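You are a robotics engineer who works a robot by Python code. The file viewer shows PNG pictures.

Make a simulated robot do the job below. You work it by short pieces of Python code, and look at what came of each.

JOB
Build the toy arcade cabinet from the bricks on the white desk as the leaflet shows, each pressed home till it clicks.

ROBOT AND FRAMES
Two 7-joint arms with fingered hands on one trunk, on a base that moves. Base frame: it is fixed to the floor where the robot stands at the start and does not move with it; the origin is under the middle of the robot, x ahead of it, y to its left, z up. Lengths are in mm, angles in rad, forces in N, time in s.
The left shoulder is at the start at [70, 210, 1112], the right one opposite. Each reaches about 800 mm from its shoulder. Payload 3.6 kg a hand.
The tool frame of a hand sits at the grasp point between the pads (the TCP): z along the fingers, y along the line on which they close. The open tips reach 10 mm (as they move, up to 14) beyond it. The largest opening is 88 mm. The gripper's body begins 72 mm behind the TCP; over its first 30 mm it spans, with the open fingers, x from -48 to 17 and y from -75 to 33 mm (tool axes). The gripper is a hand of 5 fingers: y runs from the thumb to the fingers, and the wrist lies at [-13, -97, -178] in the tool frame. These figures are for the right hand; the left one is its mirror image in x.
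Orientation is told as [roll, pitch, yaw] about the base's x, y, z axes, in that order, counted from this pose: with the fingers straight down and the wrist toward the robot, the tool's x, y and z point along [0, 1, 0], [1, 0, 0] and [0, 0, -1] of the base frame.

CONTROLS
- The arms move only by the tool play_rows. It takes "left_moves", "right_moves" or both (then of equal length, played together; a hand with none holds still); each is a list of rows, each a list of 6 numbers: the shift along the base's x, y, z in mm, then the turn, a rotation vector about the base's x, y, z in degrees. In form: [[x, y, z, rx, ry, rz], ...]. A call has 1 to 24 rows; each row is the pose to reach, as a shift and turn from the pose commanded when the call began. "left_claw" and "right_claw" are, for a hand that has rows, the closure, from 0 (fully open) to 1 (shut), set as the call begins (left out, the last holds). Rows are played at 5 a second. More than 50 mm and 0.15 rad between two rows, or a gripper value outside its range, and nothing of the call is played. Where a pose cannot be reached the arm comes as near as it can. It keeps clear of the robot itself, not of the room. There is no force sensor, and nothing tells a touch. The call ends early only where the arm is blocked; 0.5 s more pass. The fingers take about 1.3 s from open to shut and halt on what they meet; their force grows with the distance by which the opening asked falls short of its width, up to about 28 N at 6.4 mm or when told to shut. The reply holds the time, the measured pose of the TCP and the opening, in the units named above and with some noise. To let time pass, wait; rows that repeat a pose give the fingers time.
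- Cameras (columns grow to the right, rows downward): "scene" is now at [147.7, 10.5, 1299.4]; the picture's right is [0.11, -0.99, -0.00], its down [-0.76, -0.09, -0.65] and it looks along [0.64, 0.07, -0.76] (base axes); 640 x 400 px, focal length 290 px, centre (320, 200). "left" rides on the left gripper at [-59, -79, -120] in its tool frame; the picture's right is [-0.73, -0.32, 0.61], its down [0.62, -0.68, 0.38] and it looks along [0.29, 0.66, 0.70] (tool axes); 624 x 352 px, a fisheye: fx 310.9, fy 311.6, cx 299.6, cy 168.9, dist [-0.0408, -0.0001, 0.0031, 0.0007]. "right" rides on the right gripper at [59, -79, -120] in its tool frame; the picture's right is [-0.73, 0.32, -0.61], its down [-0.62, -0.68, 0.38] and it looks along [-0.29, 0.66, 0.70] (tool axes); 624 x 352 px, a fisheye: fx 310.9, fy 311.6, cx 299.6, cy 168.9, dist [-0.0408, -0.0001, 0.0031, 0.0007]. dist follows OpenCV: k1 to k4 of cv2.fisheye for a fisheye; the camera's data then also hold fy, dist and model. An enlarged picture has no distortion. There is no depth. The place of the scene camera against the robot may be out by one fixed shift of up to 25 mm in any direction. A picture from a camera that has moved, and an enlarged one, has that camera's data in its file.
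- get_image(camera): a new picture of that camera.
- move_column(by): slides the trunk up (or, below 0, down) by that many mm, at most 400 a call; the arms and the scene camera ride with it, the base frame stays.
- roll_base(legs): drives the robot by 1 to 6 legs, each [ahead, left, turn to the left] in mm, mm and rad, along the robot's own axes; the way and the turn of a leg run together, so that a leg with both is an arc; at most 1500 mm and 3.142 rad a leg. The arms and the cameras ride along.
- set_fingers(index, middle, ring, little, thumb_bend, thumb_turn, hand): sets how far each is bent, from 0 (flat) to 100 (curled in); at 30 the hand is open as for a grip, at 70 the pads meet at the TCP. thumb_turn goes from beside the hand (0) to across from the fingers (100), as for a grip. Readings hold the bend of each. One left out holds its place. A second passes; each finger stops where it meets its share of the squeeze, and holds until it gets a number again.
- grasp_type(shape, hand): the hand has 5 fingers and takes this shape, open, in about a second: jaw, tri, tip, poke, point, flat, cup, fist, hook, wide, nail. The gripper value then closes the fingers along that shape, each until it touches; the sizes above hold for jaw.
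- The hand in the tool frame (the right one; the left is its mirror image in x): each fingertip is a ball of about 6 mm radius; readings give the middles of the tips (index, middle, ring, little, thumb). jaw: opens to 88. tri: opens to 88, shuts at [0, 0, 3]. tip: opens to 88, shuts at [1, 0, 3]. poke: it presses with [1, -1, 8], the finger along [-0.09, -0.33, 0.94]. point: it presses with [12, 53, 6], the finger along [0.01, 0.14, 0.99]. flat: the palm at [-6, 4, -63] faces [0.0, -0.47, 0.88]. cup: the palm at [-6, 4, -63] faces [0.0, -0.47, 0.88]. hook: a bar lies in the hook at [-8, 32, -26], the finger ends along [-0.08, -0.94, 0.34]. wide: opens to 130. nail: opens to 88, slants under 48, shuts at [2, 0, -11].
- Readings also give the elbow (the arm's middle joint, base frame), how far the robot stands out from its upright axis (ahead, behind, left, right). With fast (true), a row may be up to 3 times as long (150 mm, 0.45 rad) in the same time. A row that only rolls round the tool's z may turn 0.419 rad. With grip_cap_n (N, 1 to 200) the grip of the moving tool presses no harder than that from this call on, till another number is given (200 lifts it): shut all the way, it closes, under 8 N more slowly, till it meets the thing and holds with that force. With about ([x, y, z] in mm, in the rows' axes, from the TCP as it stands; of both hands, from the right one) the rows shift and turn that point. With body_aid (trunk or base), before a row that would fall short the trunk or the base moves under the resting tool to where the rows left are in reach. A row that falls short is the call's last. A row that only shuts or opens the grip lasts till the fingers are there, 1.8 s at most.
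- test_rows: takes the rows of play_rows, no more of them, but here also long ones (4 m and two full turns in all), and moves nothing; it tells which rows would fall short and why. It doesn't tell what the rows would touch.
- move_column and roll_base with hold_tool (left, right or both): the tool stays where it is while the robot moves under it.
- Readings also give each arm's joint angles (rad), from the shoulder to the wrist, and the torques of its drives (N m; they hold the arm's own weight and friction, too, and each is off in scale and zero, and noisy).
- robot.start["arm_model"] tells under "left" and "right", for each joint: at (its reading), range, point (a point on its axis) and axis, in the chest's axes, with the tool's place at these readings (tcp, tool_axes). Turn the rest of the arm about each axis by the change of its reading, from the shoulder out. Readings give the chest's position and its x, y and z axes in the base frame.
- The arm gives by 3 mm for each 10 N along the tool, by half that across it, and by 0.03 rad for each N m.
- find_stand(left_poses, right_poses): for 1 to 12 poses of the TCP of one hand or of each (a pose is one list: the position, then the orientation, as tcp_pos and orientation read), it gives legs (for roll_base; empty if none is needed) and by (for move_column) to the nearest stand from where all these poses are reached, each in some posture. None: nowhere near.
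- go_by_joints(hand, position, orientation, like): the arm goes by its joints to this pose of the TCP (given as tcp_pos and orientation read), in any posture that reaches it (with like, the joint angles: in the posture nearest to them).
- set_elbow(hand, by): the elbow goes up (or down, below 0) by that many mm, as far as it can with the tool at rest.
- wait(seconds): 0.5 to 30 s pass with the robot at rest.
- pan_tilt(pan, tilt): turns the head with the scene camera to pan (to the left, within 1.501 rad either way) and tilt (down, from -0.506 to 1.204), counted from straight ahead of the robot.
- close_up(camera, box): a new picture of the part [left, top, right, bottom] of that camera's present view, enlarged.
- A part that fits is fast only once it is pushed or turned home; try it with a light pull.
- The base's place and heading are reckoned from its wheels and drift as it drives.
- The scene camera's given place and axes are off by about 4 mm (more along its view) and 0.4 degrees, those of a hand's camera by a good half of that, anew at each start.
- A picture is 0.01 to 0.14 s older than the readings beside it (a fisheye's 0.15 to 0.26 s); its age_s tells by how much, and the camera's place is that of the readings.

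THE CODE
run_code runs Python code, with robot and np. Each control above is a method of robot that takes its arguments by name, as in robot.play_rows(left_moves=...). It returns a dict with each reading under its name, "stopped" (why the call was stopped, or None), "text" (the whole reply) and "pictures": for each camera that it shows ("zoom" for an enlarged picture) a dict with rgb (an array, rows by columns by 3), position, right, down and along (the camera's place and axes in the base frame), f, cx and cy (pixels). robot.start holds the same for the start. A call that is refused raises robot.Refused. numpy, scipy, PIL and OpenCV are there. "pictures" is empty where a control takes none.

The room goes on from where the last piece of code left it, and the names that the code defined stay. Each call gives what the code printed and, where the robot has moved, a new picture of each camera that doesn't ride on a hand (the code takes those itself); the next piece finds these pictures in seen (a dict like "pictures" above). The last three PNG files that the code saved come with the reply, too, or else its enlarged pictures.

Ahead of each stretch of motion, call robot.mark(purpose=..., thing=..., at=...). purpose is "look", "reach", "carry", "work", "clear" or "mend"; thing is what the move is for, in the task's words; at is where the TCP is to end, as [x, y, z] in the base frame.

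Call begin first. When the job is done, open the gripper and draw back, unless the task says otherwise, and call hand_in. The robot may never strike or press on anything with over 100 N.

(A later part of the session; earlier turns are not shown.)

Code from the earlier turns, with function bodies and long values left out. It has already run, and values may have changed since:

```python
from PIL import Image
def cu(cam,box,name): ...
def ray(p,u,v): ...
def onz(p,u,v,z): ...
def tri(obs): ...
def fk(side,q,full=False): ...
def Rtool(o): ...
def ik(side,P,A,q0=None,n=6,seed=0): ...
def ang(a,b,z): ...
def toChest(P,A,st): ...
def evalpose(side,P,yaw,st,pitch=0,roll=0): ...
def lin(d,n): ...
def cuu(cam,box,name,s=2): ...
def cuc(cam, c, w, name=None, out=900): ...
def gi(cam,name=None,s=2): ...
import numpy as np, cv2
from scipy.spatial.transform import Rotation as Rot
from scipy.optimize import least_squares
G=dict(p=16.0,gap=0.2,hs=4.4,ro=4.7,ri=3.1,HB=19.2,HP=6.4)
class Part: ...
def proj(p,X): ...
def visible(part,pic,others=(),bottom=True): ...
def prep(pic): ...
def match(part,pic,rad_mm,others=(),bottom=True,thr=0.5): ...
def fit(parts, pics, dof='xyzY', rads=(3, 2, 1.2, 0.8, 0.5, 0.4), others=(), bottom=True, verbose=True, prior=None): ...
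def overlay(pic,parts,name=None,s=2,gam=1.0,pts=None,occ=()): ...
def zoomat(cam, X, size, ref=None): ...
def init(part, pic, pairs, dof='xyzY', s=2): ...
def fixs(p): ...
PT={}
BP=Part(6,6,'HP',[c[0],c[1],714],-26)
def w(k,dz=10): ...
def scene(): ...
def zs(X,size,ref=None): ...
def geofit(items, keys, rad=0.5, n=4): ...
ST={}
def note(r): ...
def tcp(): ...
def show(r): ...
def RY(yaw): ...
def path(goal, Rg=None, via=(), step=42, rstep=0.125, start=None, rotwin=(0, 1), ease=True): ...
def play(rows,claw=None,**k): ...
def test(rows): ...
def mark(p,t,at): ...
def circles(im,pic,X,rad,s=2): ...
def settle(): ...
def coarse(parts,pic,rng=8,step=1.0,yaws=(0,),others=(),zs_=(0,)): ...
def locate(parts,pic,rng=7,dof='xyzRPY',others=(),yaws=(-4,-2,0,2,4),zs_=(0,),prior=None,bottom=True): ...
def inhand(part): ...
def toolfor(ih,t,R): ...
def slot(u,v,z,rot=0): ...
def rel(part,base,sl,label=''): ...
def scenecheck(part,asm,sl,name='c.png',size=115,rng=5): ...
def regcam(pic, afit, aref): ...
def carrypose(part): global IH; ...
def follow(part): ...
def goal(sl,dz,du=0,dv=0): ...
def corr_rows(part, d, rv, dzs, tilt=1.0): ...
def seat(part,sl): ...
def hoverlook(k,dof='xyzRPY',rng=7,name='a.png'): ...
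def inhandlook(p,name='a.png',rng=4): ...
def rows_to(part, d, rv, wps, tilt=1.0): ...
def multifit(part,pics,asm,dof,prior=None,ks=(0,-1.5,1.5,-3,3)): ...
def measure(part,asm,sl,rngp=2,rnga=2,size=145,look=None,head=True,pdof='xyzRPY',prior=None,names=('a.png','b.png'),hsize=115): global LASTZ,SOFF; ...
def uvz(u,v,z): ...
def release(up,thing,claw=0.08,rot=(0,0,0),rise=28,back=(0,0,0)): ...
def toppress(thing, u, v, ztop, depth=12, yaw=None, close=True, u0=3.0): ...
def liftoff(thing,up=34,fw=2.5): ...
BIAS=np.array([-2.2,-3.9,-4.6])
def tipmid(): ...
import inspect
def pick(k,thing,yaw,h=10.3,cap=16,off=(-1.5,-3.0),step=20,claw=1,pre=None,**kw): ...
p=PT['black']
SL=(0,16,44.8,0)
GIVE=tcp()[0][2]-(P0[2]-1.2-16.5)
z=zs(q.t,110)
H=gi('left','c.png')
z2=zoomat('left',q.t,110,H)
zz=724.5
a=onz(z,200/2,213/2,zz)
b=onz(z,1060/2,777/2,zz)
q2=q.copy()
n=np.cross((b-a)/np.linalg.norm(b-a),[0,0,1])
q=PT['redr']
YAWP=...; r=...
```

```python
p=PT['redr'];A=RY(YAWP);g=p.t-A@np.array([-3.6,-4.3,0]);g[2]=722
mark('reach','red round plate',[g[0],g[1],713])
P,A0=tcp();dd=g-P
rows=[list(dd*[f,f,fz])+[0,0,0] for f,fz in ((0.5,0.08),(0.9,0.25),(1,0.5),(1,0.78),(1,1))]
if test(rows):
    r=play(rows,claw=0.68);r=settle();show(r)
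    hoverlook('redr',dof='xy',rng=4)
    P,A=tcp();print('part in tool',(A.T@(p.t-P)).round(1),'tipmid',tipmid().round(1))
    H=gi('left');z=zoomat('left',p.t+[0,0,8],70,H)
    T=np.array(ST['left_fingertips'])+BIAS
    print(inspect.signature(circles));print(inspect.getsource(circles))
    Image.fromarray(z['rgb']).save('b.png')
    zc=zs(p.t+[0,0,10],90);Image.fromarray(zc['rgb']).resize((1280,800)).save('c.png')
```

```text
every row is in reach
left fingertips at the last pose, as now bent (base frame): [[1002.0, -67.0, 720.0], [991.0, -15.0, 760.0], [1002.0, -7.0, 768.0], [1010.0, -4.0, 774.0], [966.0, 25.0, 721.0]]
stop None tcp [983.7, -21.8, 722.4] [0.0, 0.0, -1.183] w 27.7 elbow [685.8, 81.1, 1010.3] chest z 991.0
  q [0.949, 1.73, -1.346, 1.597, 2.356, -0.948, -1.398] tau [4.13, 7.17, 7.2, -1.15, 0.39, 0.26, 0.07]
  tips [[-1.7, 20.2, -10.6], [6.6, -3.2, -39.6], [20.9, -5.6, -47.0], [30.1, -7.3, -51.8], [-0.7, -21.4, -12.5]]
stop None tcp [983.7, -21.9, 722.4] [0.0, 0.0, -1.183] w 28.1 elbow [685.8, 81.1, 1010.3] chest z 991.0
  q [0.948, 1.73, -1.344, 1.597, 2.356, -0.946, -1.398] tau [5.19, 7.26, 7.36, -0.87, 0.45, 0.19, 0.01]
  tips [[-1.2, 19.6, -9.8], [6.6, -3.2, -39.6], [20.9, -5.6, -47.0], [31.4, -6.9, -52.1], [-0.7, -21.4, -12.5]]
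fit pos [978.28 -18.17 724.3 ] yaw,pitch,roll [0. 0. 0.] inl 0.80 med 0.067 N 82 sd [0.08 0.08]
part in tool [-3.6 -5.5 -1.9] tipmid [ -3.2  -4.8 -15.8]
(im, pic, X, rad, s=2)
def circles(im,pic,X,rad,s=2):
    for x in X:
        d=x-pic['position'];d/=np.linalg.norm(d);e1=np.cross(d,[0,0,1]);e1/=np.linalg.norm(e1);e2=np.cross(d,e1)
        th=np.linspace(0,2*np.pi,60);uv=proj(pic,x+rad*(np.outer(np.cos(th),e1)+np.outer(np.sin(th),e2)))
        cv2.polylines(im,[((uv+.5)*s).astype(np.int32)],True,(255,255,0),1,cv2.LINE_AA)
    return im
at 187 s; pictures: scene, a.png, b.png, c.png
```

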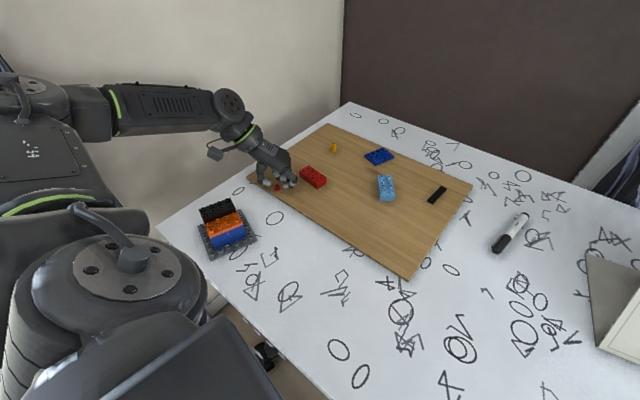

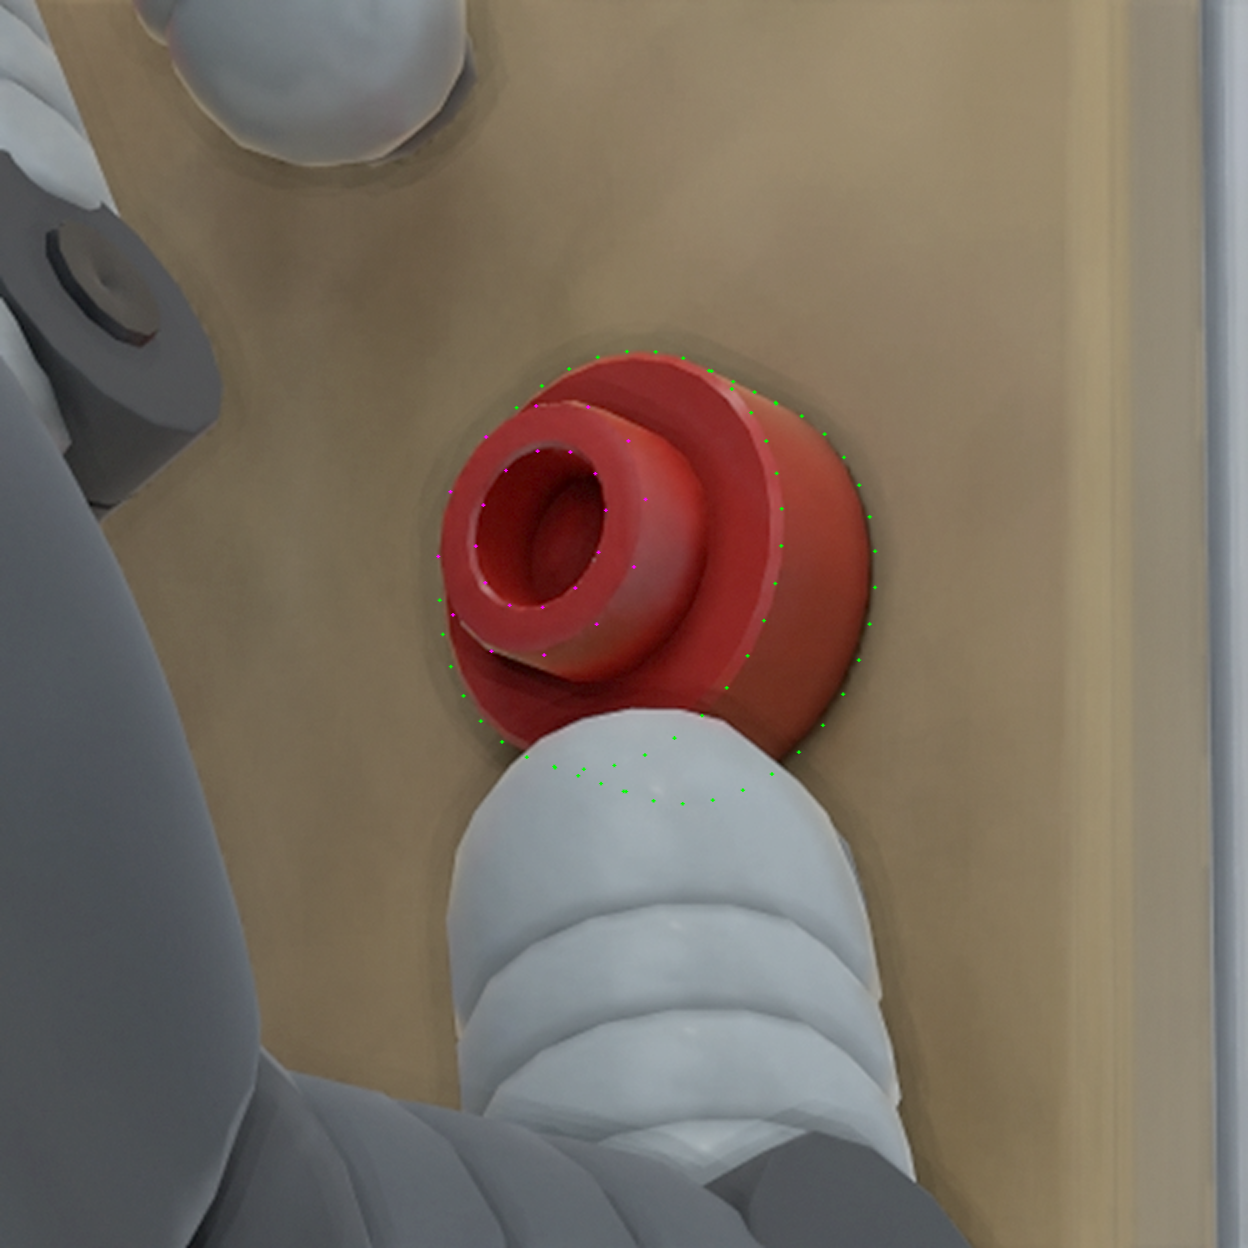

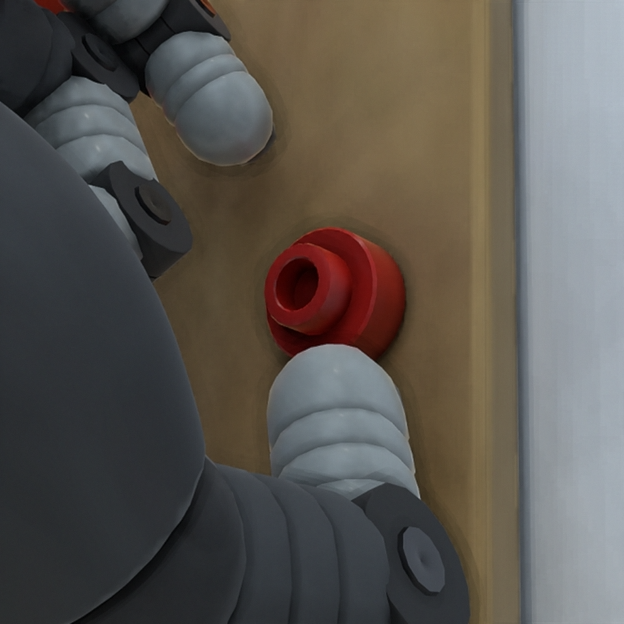

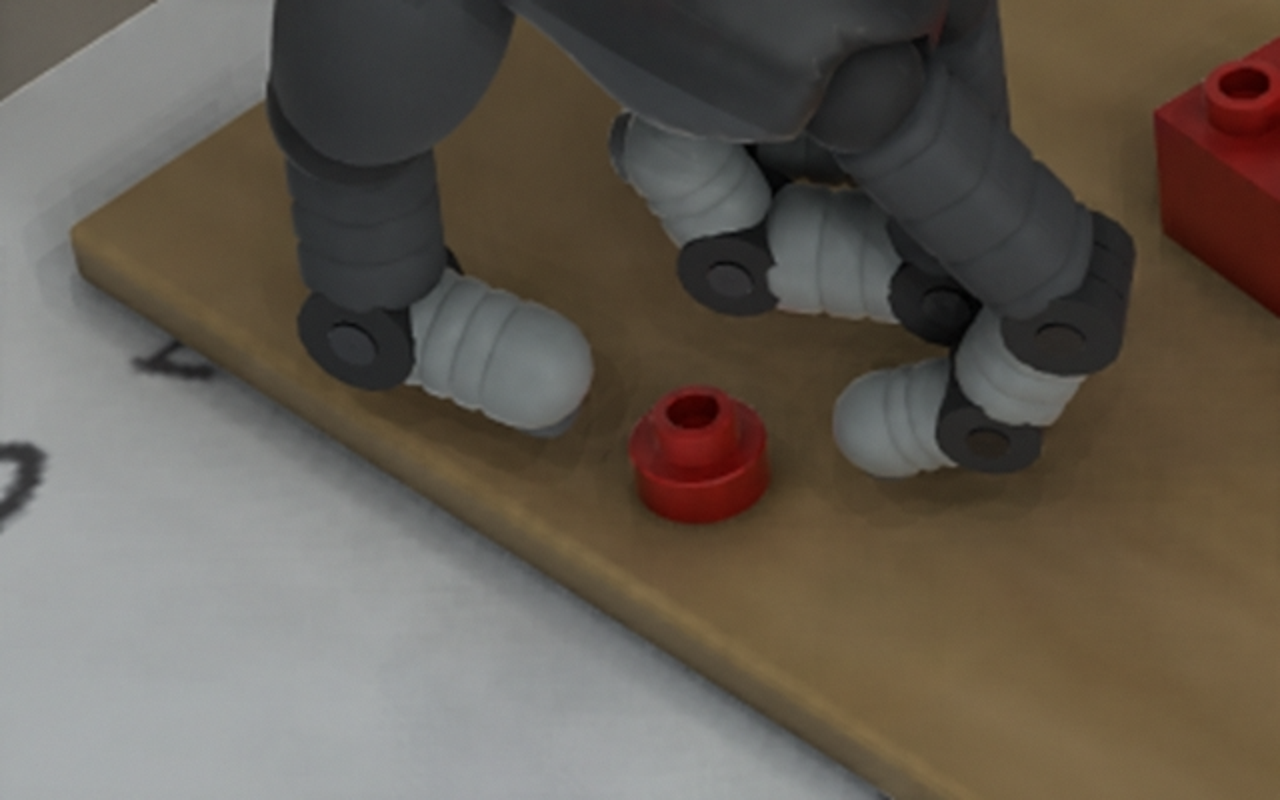

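```python
H=gi('left');z=zoomat('left',p.t+[0,0,8],60,H)
p2=p.copy();fit(p2,[z],'xyz',rads=(1.0,0.7,0.5,0.3))
P,A=tcp();print('part in tool',(A.T@(p2.t-P)).round(1))
Ts=np.mean([np.array(note(robot.get_image(camera='left')).get('left_fingertips',ST['left_fingertips'])) for i in range(1)],axis=0) if False else np.array(ST['left_fingertips'])
T=P+(Ts+BIAS)@A.T
im=np.ascontiguousarray(cv2.resize(z['rgb'],None,fx=2,fy=2,interpolation=cv2.INTER_CUBIC));circles(im,z,T[[0]],6.0);circles(im,z,T[[4]],6.8);Image.fromarray(im).save('a.png')
zc=zs(p.t+[0,0,10],70);p3=p2.copy();locate(p3,zc,rng=9,dof='xy',yaws=(0,));zc=regcam(zc,p3,p2)
im=np.ascontiguousarray(cv2.resize(zc['rgb'],None,fx=2,fy=2,interpolation=cv2.INTER_CUBIC));circles(im,zc,T[[0]],6.0);circles(im,zc,T[[4]],6.8);Image.fromarray(im).save('b.png')
Z1,Z2=z,zc;print(T[[0,4]].round(1),p2.t)
```

```text
fit pos [982.8  -20.89 718.11] yaw,pitch,roll [0. 0. 0.] inl 0.72 med 0.041 N 82 sd [0.68 0.43 0.97]
part in tool [-0.4 -1.3  4.3]
fit pos [984.55 -19.67 718.11] yaw,pitch,roll [0. 0. 0.] inl 0.82 med 0.129 N 82 sd [0.11 0.11]
[[ 9.865e+02 -3.770e+01  7.368e+02]
 [ 9.714e+02  4.000e-01  7.395e+02]] [982.80250662 -20.88629188 718.11144006]
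at 187 s; pictures: a.png, b.png
```

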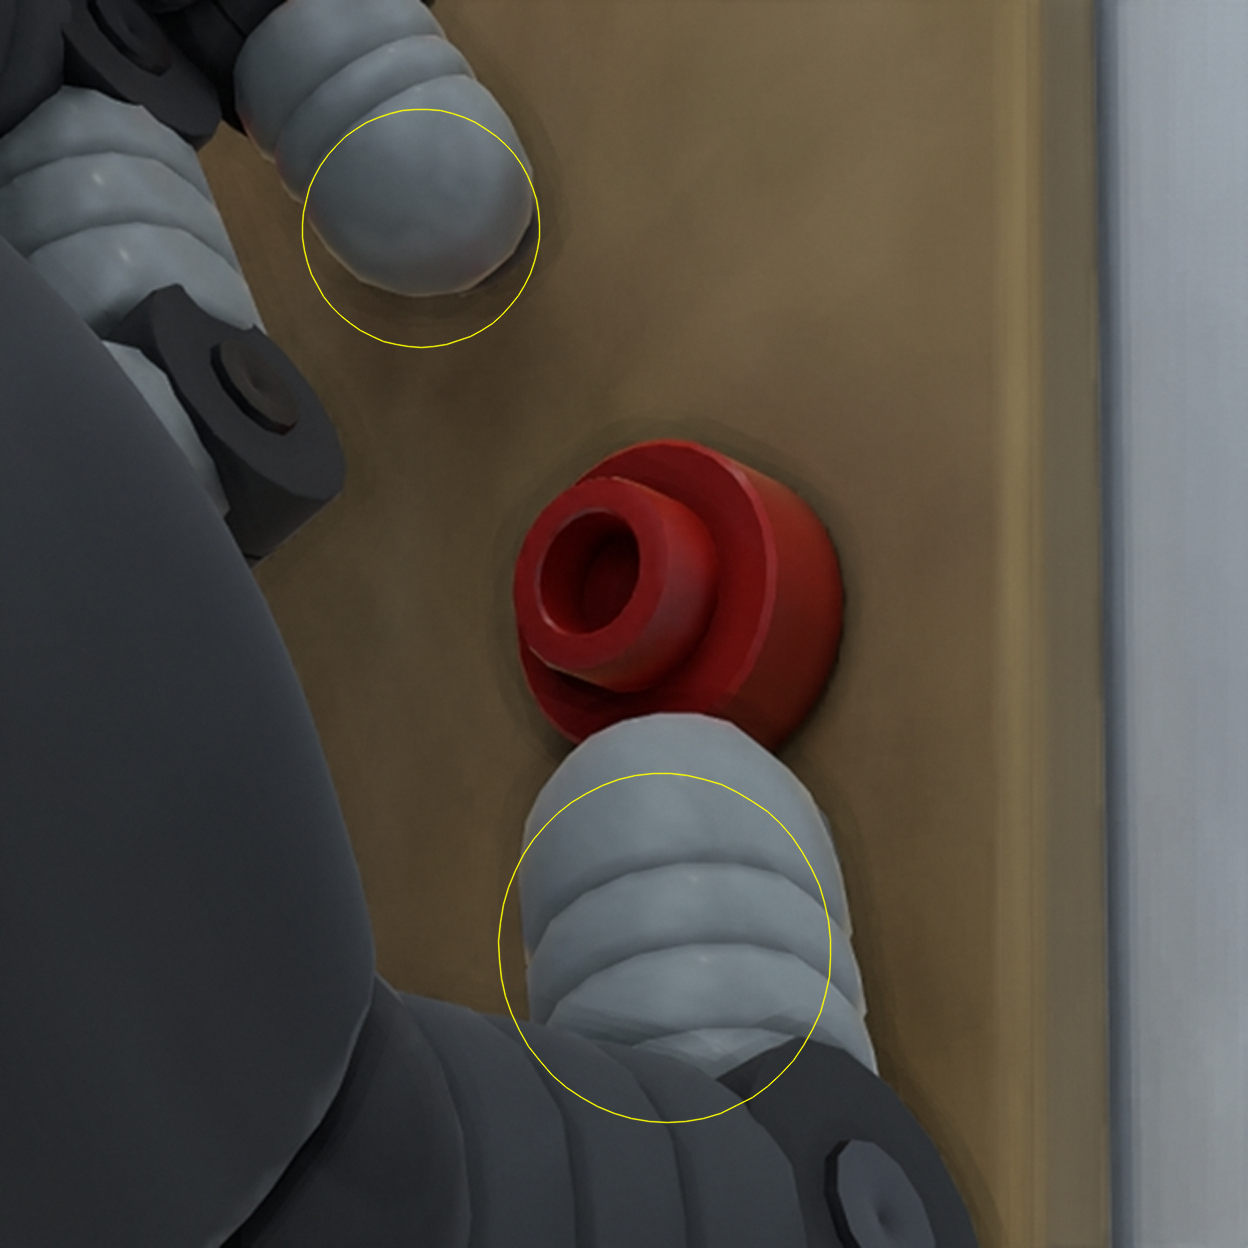

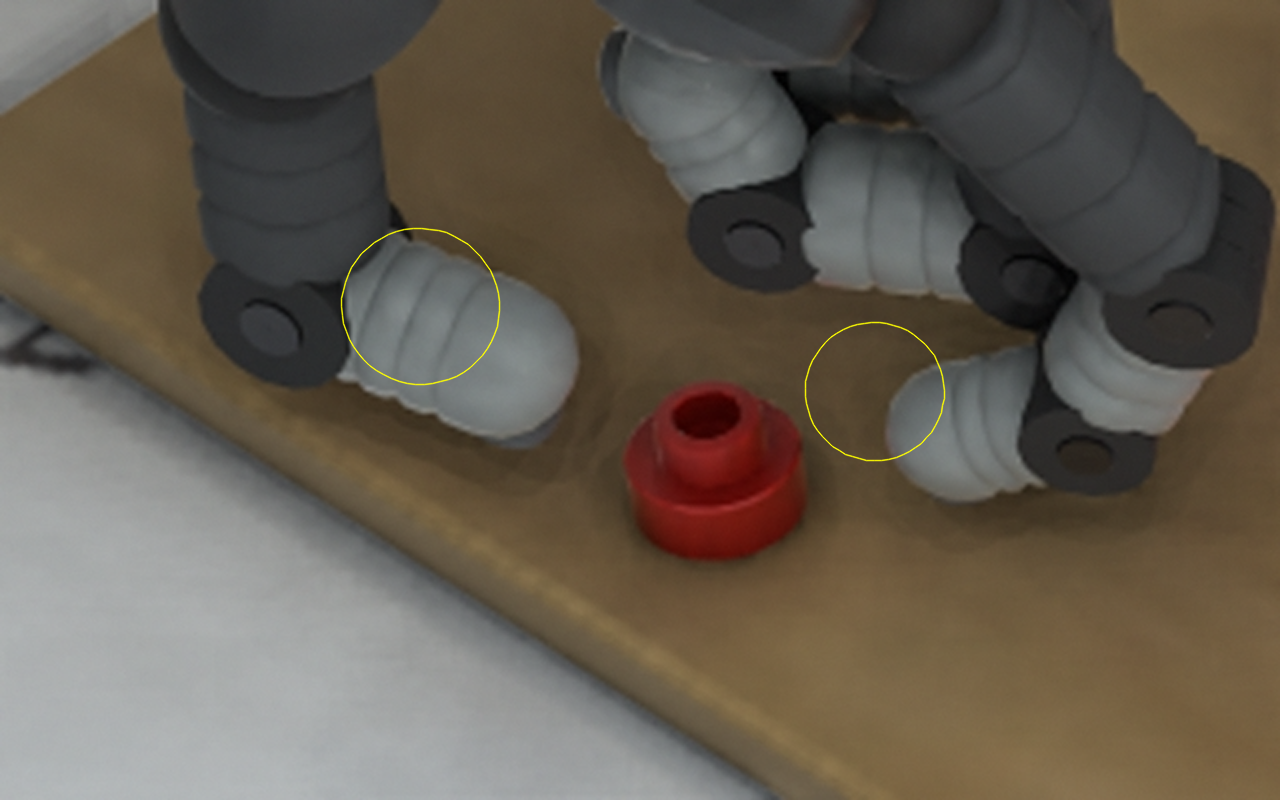

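```python
p2=p.copy();fit(p2,[Z1],'xy',rads=(1.0,0.7,0.5,0.3),verbose=False)
zc=zs(p.t+[0,0,10],70);p3=p2.copy();locate(p3,zc,rng=9,dof='xy',yaws=(0,));zc=regcam(zc,p3,p2)
P,A=tcp();Ts=np.array(ST['left_fingertips'])
for nm,a_,b_,i in (('index',(417,182),(957,432),0),('thumb',(676,866),(503,360),4)):
    X,res=tri([(Z1,a_[0]/2-.5,a_[1]/2-.5),(zc,b_[0]/2-.5,b_[1]/2-.5)])
    print(nm,'rel part (tool axes)',(A.T@(X-p2.t)).round(1),'res',np.round(res,2),'bias',(A.T@(X-P)-Ts[i]).round(1))
```

```text
fit pos [979.81 -24.34 724.3 ] yaw,pitch,roll [0. 0. 0.] inl 0.71 med 0.095 N 82 sd [0.1 0.1]
index rel part (tool axes) [ -1.   23.1 -13.2] res [0.09 0.09] bias [-3.4 -2.  -5.3]
thumb rel part (tool axes) [ -1.3 -17.4 -15.1] res [0.19 0.19] bias [-4.2 -1.4 -4.5]
at 187 s; pictures: 583_zoom.png
```

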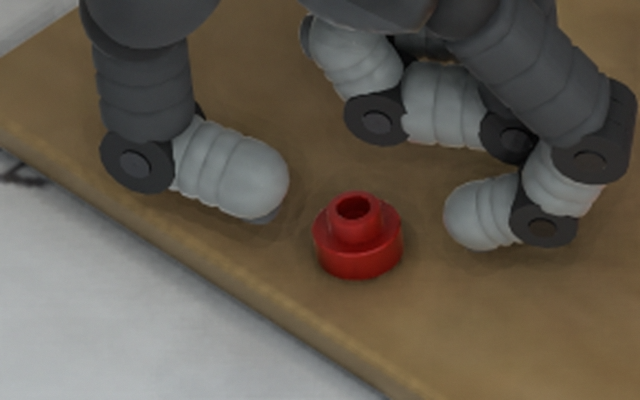

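```python
P,A=tcp();s=A@np.array([1.1,-2.7,0]);s[2]=0
r=play([list(s*f+[0,0,z])+[0,0,0] for f,z in ((0.9,-3),(1,-6.3),(1,-8.6))])
r=play([[0,0,-0.6,0,0,0],[0,0,-1.0,0,0,0],[0,0,-1.0,0,0,0],[0,0,-1.0,0,0,0]],claw=1,grip_cap_n=5);r=settle();show(r)
hoverlook('redr',dof='xy',rng=4)
P,A=tcp();print('part in tool',(A.T@(p.t-P)).round(1),'tipmid',tipmid().round(1))
zc=zs(p.t+[0,0,10],70);Image.fromarray(zc['rgb']).resize((1280,800),Image.BICUBIC).save('c.png')
```

```text
stop None tcp [984.4, -18.7, 715.1] [0.0, -0.002, -1.183] w 28.1 elbow [687.7, 81.4, 1008.5] chest z 991.1
  q [0.942, 1.719, -1.36, 1.578, 2.372, -0.939, -1.424] tau [3.93, 7.7, 6.6, -0.62, 0.42, 0.12, -0.02]
  tips [[-1.2, 19.6, -9.8], [6.6, -3.2, -39.6], [20.9, -5.6, -47.0], [31.4, -6.9, -52.1], [-0.7, -21.4, -12.5]]
stop None tcp [985.2, -17.3, 713.4] [0.0, -0.002, -1.183] w 12.9 elbow [691.3, 77.0, 1009.4] chest z 991.1
  q [0.941, 1.716, -1.361, 1.573, 2.374, -0.937, -1.429] tau [4.19, 6.96, 6.52, -1.15, 0.14, 0.27, 0.03]
  tips [[-3.7, 9.5, -11.0], [6.8, -2.9, -46.4], [20.8, -5.3, -51.7], [31.3, -6.0, -57.6], [-2.4, -14.1, -11.8]]
stop None tcp [985.2, -17.3, 713.4] [0.0, -0.002, -1.183] w 12.9 elbow [692.0, 80.2, 1005.4] chest z 991.1
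  q [0.941, 1.716, -1.361, 1.573, 2.374, -0.937, -1.429] tau [4.22, 6.75, 5.9, -1.12, 0.18, 0.3, 0.04]
  tips [[-3.7, 9.5, -11.0], [6.9, -2.1, -45.9], [21.0, -4.5, -52.9], [31.3, -6.0, -57.6], [-2.4, -14.1, -11.8]]
fit pos [977.38 -17.24 724.3 ] yaw,pitch,roll [0. 0. 0.] inl 0.78 med 0.053 N 82 sd [0.09 0.09]
part in tool [ -7.2  -3.  -10.9] tipmid [ -5.2  -6.2 -16. ]
at 191 s; pictures: scene, a.png, c.png
```

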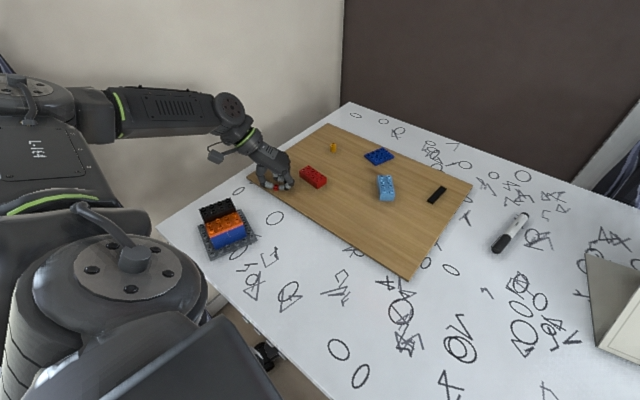

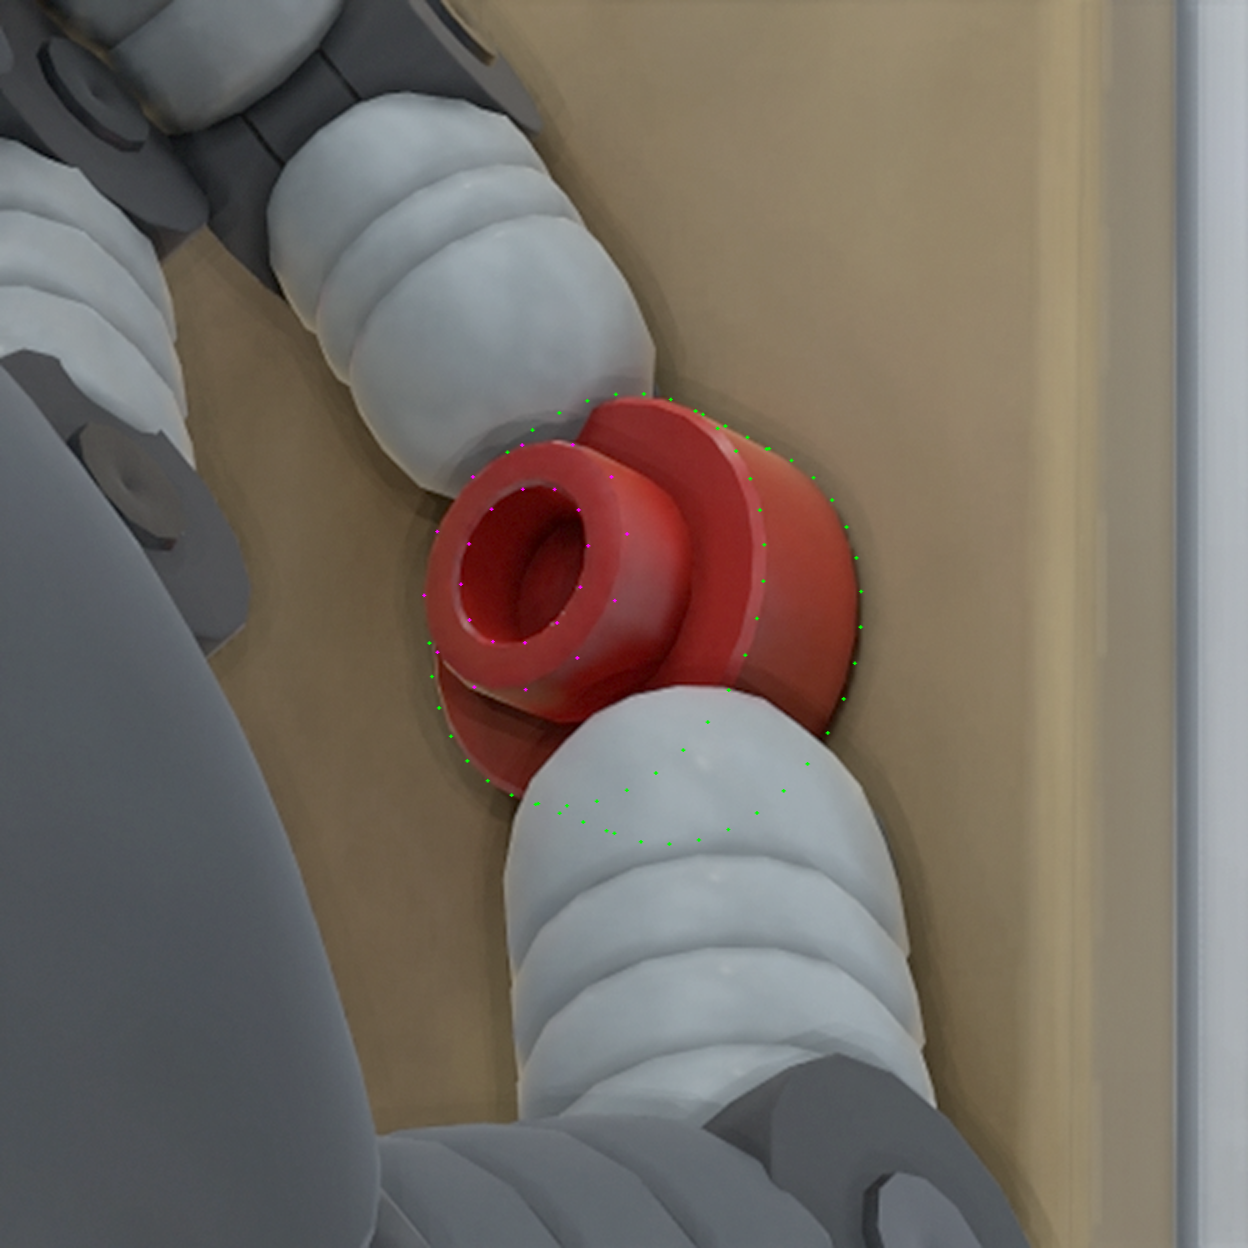

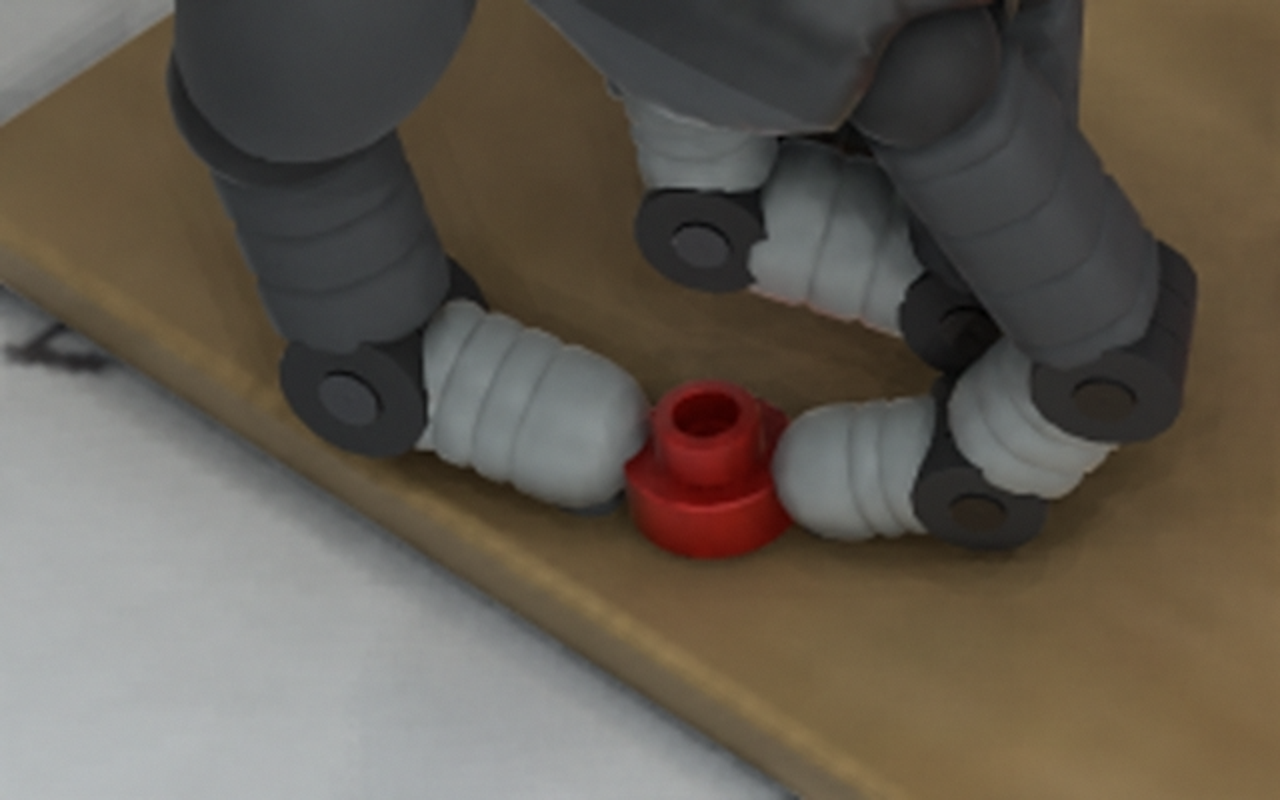

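```python
carrypose(p);SL=(24,-24,51.2,0)
mark('carry','red round plate',slot(*SL)[0]+[0,0,-11])
r=play([[0,0,z,0,0,0] for z in (4,11,19,27)]);r=settle();show(r);follow(p)
z=zoomat('left',p.t+[0,0,4],45);locate(p,z,rng=3,yaws=(0,),dof='xyRP');overlay(z,[p],'a.png',gam=0.7)
P,A=tcp();print('part in tool',(A.T@(p.t-P)).round(1),'axis in tool',(A.T@p.R[:,2]).round(3))
zc=zs(p.t+[0,0,5],70);Image.fromarray(zc['rgb']).resize((1280,800),Image.BICUBIC).save('c.png')
```

```text
stop None tcp [983.6, -18.6, 740.0] [0.0, 0.0, -1.181] w 9.7 elbow [680.0, 81.7, 1016.2] chest z 991.0
  q [0.958, 1.752, -1.311, 1.606, 2.346, -0.986, -1.372] tau [5.71, 7.84, 7.28, -1.13, 0.48, 0.07, 0.08]
  tips [[-3.0, 9.6, -11.3], [6.9, -2.1, -45.9], [21.2, -5.4, -54.2], [30.2, -4.7, -57.8], [-2.2, -13.7, -11.2]]
stop None tcp [983.7, -18.5, 740.1] [0.0, 0.0, -1.183] w 9.7 elbow [680.0, 81.7, 1016.2] chest z 991.0
  q [0.958, 1.751, -1.311, 1.604, 2.347, -0.988, -1.372] tau [4.95, 6.66, 7.28, -1.1, 0.47, 0.17, 0.03]
  tips [[-3.0, 9.6, -11.3], [6.9, -2.1, -45.9], [21.2, -5.4, -54.2], [30.2, -4.7, -57.8], [-2.2, -13.7, -11.2]]
fit pos [971.85 -14.24 751.05] yaw,pitch,roll [-0.16  8.37 -5.34] inl 0.75 med 0.090 N 80 sd [0.18 0.12 1.45 1.59]
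part in tool [ -9.4  -8.4 -11. ] axis in tool [ 0.169 -0.031 -0.985]
at 193 s; pictures: scene, a.png, c.png
```

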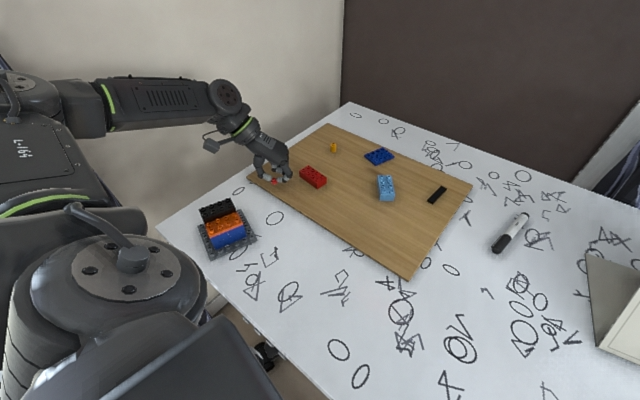

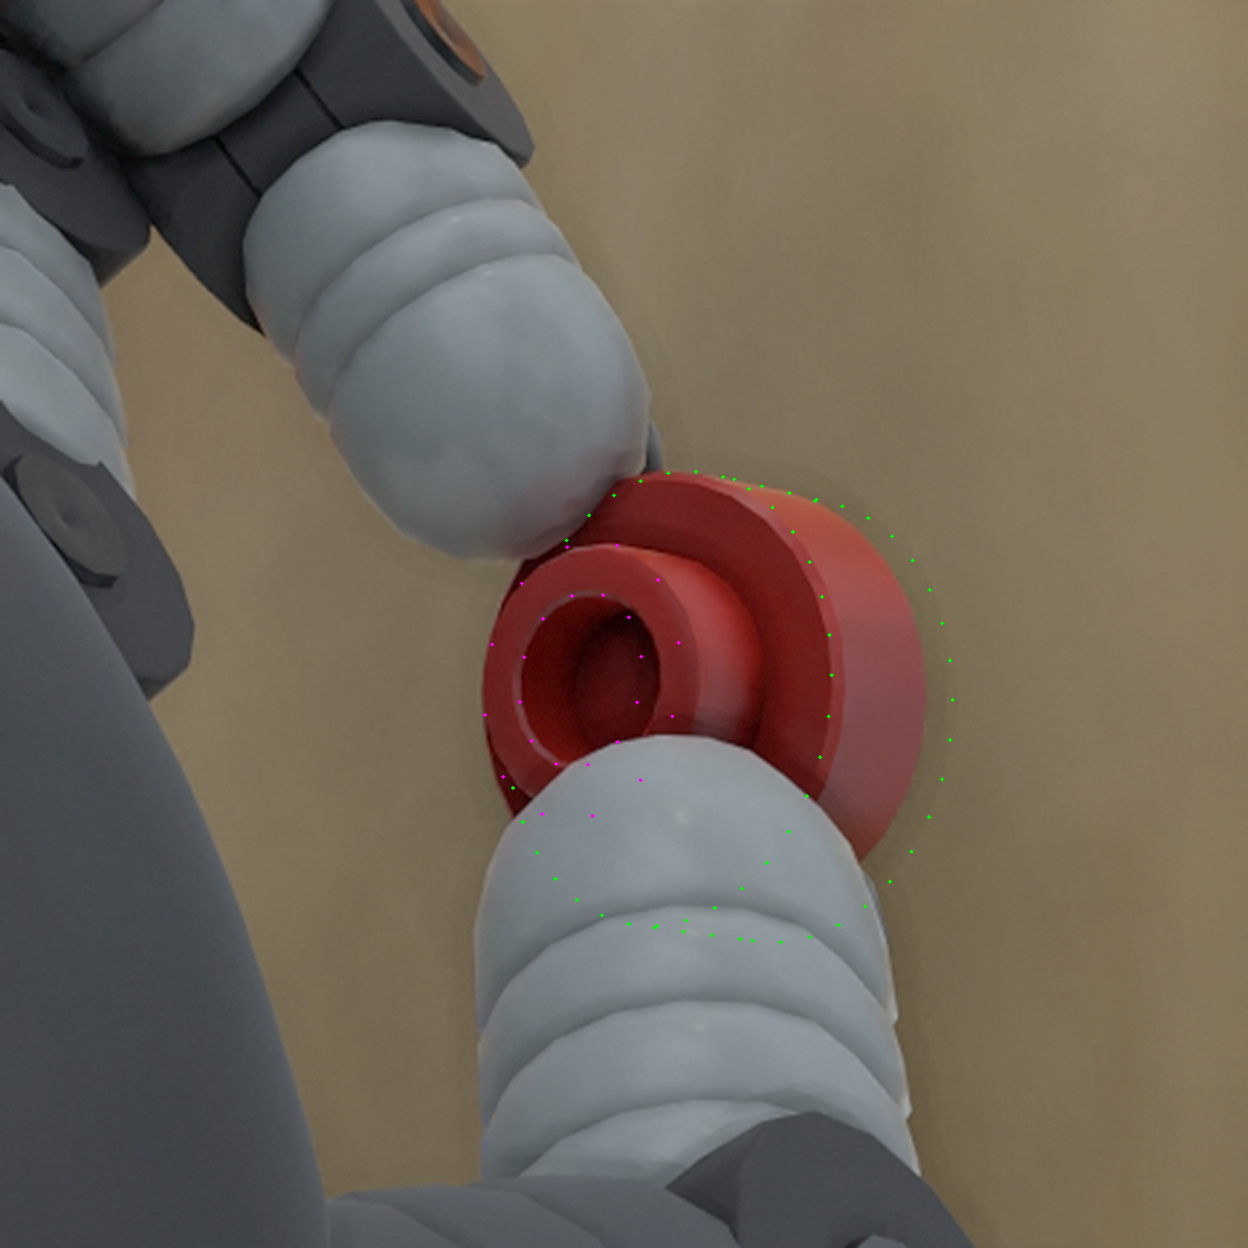

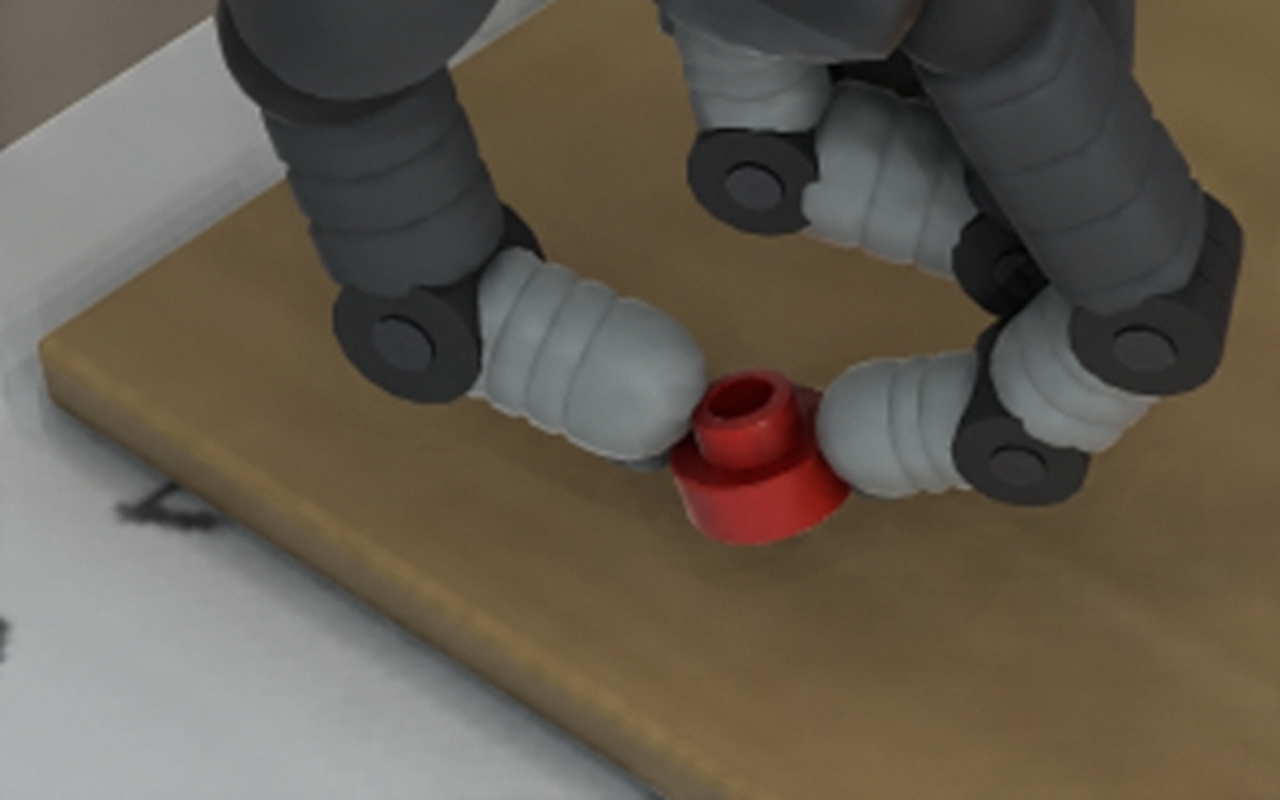

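```python
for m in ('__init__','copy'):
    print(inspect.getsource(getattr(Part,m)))
print([k for k in vars(Part) if not k.startswith('__')],G)
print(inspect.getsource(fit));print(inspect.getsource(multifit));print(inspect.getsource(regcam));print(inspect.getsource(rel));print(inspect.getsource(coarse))
```

```text
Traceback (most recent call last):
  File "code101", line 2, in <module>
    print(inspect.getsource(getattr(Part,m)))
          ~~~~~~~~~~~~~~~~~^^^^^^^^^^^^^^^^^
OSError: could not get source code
at 193 s; pictures: none, as the robot has not moved
```

```python
def tiltfit(p,pics,guesses,rng=3):
    P,A=tcp();out=[]
    for z in pics:
        best=None
        for gx,gy in guesses:
            q=p.copy();a=A@np.array([gx,gy,-1.0]);a/=np.linalg.norm(a)
            q.R=Rot.from_rotvec(np.cross([0,0,1],a)).as_matrix()
            if z.get('model') is None and np.linalg.norm(z['position']-p.t)>300: coarse(q,z,9,1.0)
            coarse(q,z,rng,0.5)
            fit(q,[z],'xy',rads=(1.0,),verbose=False);s=fit(q,[z],'xyRP',rads=(0.9,0.6,0.4,0.3),verbose=False)
            sc=s['inl']-s['med']
            if best is None or sc>best[0]: best=(sc,q,s)
        print('axis in tool',(A.T@best[1].R[:,2]).round(3),'inl %.2f med %.3f'%(best[2]['inl'],best[2]['med']),'sd',np.round(best[2]['sd'],2),(A.T@(best[1].t-P)).round(1));out.append(best[1])
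    return out
z=zoomat('left',p.t+[0,0,3],36);zc=zs(p.t+[0,0,3],45)
o=tiltfit(p,[z,zc],[(gx,gy) for gx in (0,0.15) for gy in (-0.1,-0.25)])
overlay(z,[o[0]],'a.png',gam=0.7);overlay(zc,[o[1]],'b.png',gam=0.7)
```

```text
axis in tool [ 0.104 -0.084 -0.991] inl 0.78 med 0.066 sd [0.16 0.13 1.47 1.43] [ -9.   -8.1 -11. ]
axis in tool [ 0.285 -0.366 -0.886] inl 0.38 med 0.125 sd [0.15 0.25 1.92 1.04] [-13.5  -1.1 -11.2]
at 193 s; pictures: a.png, b.png
```

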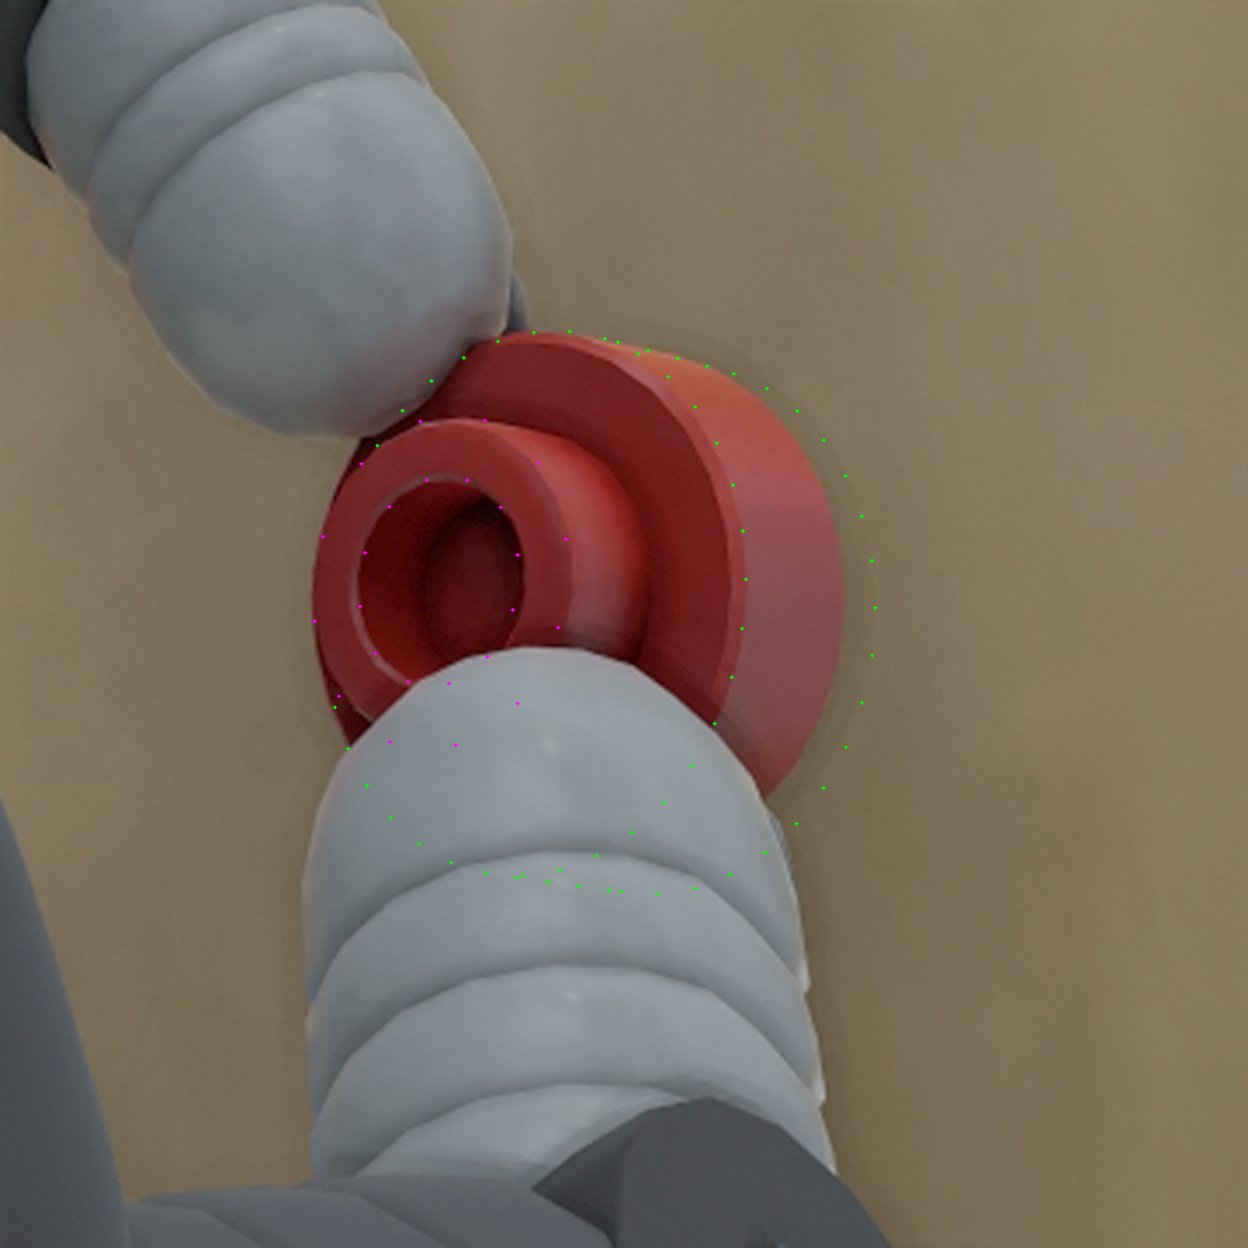

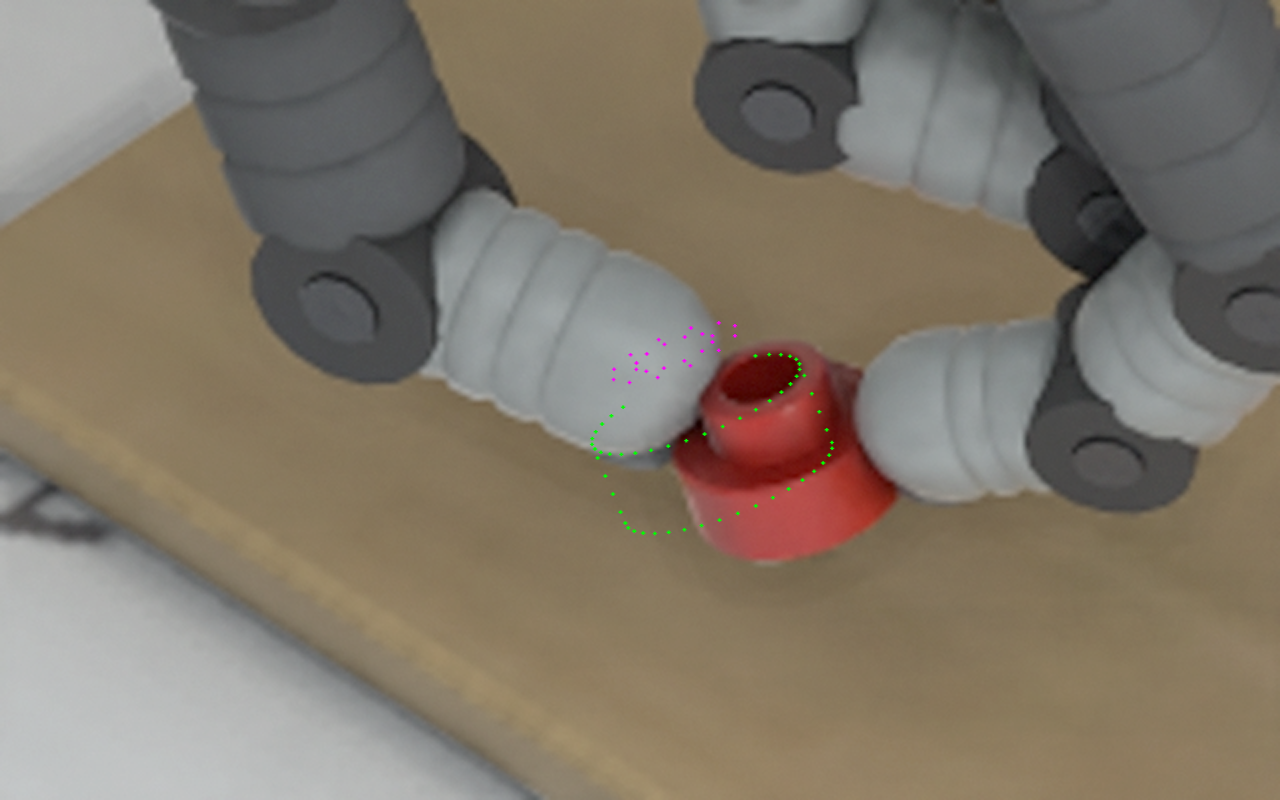

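```python
def rimfit(p,views,depthprior=2.0,RB=7.55):
    # views: [(pic,{ring:[(u,v) in the 2x picture]})]; the second picture has its own shift
    P,A=tcp();rings={'hole':(2.95,p.H+4),'stud':(4.6,p.H+3.9),'top':(RB,p.H-0.1),'bot':(RB,0.1)};th=np.linspace(0,2*np.pi,361)
    def mk(x):
        a=A@np.array([x[3],x[4],-1.0]);a/=np.linalg.norm(a);ax=np.cross([0,0,1],a);return Rot.from_rotvec(ax/max(1e-9,np.linalg.norm(ax))*np.arccos(a[2])).as_matrix()
    def res(x):
        R=mk(x);o=[]
        for k,(pic,dd) in enumerate(views):
            t=x[:3]+(0 if k==0 else x[5]*np.array(pic['right'])+x[6]*np.array(pic['down']))
            sc=np.linalg.norm(proj(pic,[t+np.array(pic['right'])])-proj(pic,[t]))
            for nm,pts in dd.items():
                r_,h=rings[nm];uv=proj(pic,t+np.c_[r_*np.cos(th),r_*np.sin(th),h+0*th]@R.T)
                for u in pts: o.append(np.linalg.norm(uv-(np.array(u)/2-.5),axis=1).min()/sc)
        o.append((x[2]-p.t[2])/depthprior*0.1);return np.array(o)
    best=None
    for g0 in ((0,-0.2),(0.2,-0.2),(0,0)):
        x0=np.r_[p.t,g0,0,0].astype(float)
        if len(views)>1:
            pic,dd=views[1];c=np.mean(dd['hole'],axis=0)/2-.5;X=p.t+mk(x0)@[0,0,p.H+4];sc=np.linalg.norm(proj(pic,[X+np.array(pic['right'])])-proj(pic,[X]));x0[5:7]=(c-proj(pic,[X])[0])/sc
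        s=least_squares(res,x0,diff_step=None,x_scale=[1,1,1,.05,.05,1,1],jac=lambda x:np.array([(res(x+e)-res(x-e))/(2*e.sum()) for e in np.diag([.05,.05,.05,.005,.005,.05,.05])]).T)
        if best is None or s.cost<best.cost: best=s
    q=p.copy();q.t=best.x[:3];q.R=mk(best.x);print('axis in tool',(A.T@q.R[:,2]).round(3),'pos in tool',(A.T@(q.t-P)).round(1),'rms',np.sqrt(np.mean(best.fun**2)).round(3),best.x[5:].round(1));return q,best.x[5:]
V1={'hole':[(445,478),(524,580),(358,580),(385,505),(500,505),(510,640),(400,675)],'stud':[(460,420),(570,575),(313,590),(548,480),(345,480)],'top':[(535,333),(745,580),(700,420),(720,720)],'bot':[(843,610),(810,445),(765,795),(740,380)]}
V2={'hole':[(718,385),(800,370),(765,353),(755,403)],'top':[(675,452),(750,487),(820,468)],'bot':[(770,562),(715,540),(850,530),(895,490)]}
q,sh=rimfit(p,[(z,V1),(zc,V2)]);q1,_=rimfit(p,[(z,V1)])
overlay(z,[q],'a.png',gam=0.7);q2=q.copy();q2.t=q.t+sh[0]*np.array(zc['right'])+sh[1]*np.array(zc['down']);overlay(zc,[q2],'b.png',gam=0.7)
```

```text
axis in tool [ 0.065 -0.226 -0.972] pos in tool [-7.4 -5.1 -8.7] rms 0.137 [7.  3.3]
axis in tool [ 0.074 -0.214 -0.974] pos in tool [-7.5 -5.3 -8.8] rms 0.104 [0. 0.]
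at 193 s; pictures: a.png, b.png
```

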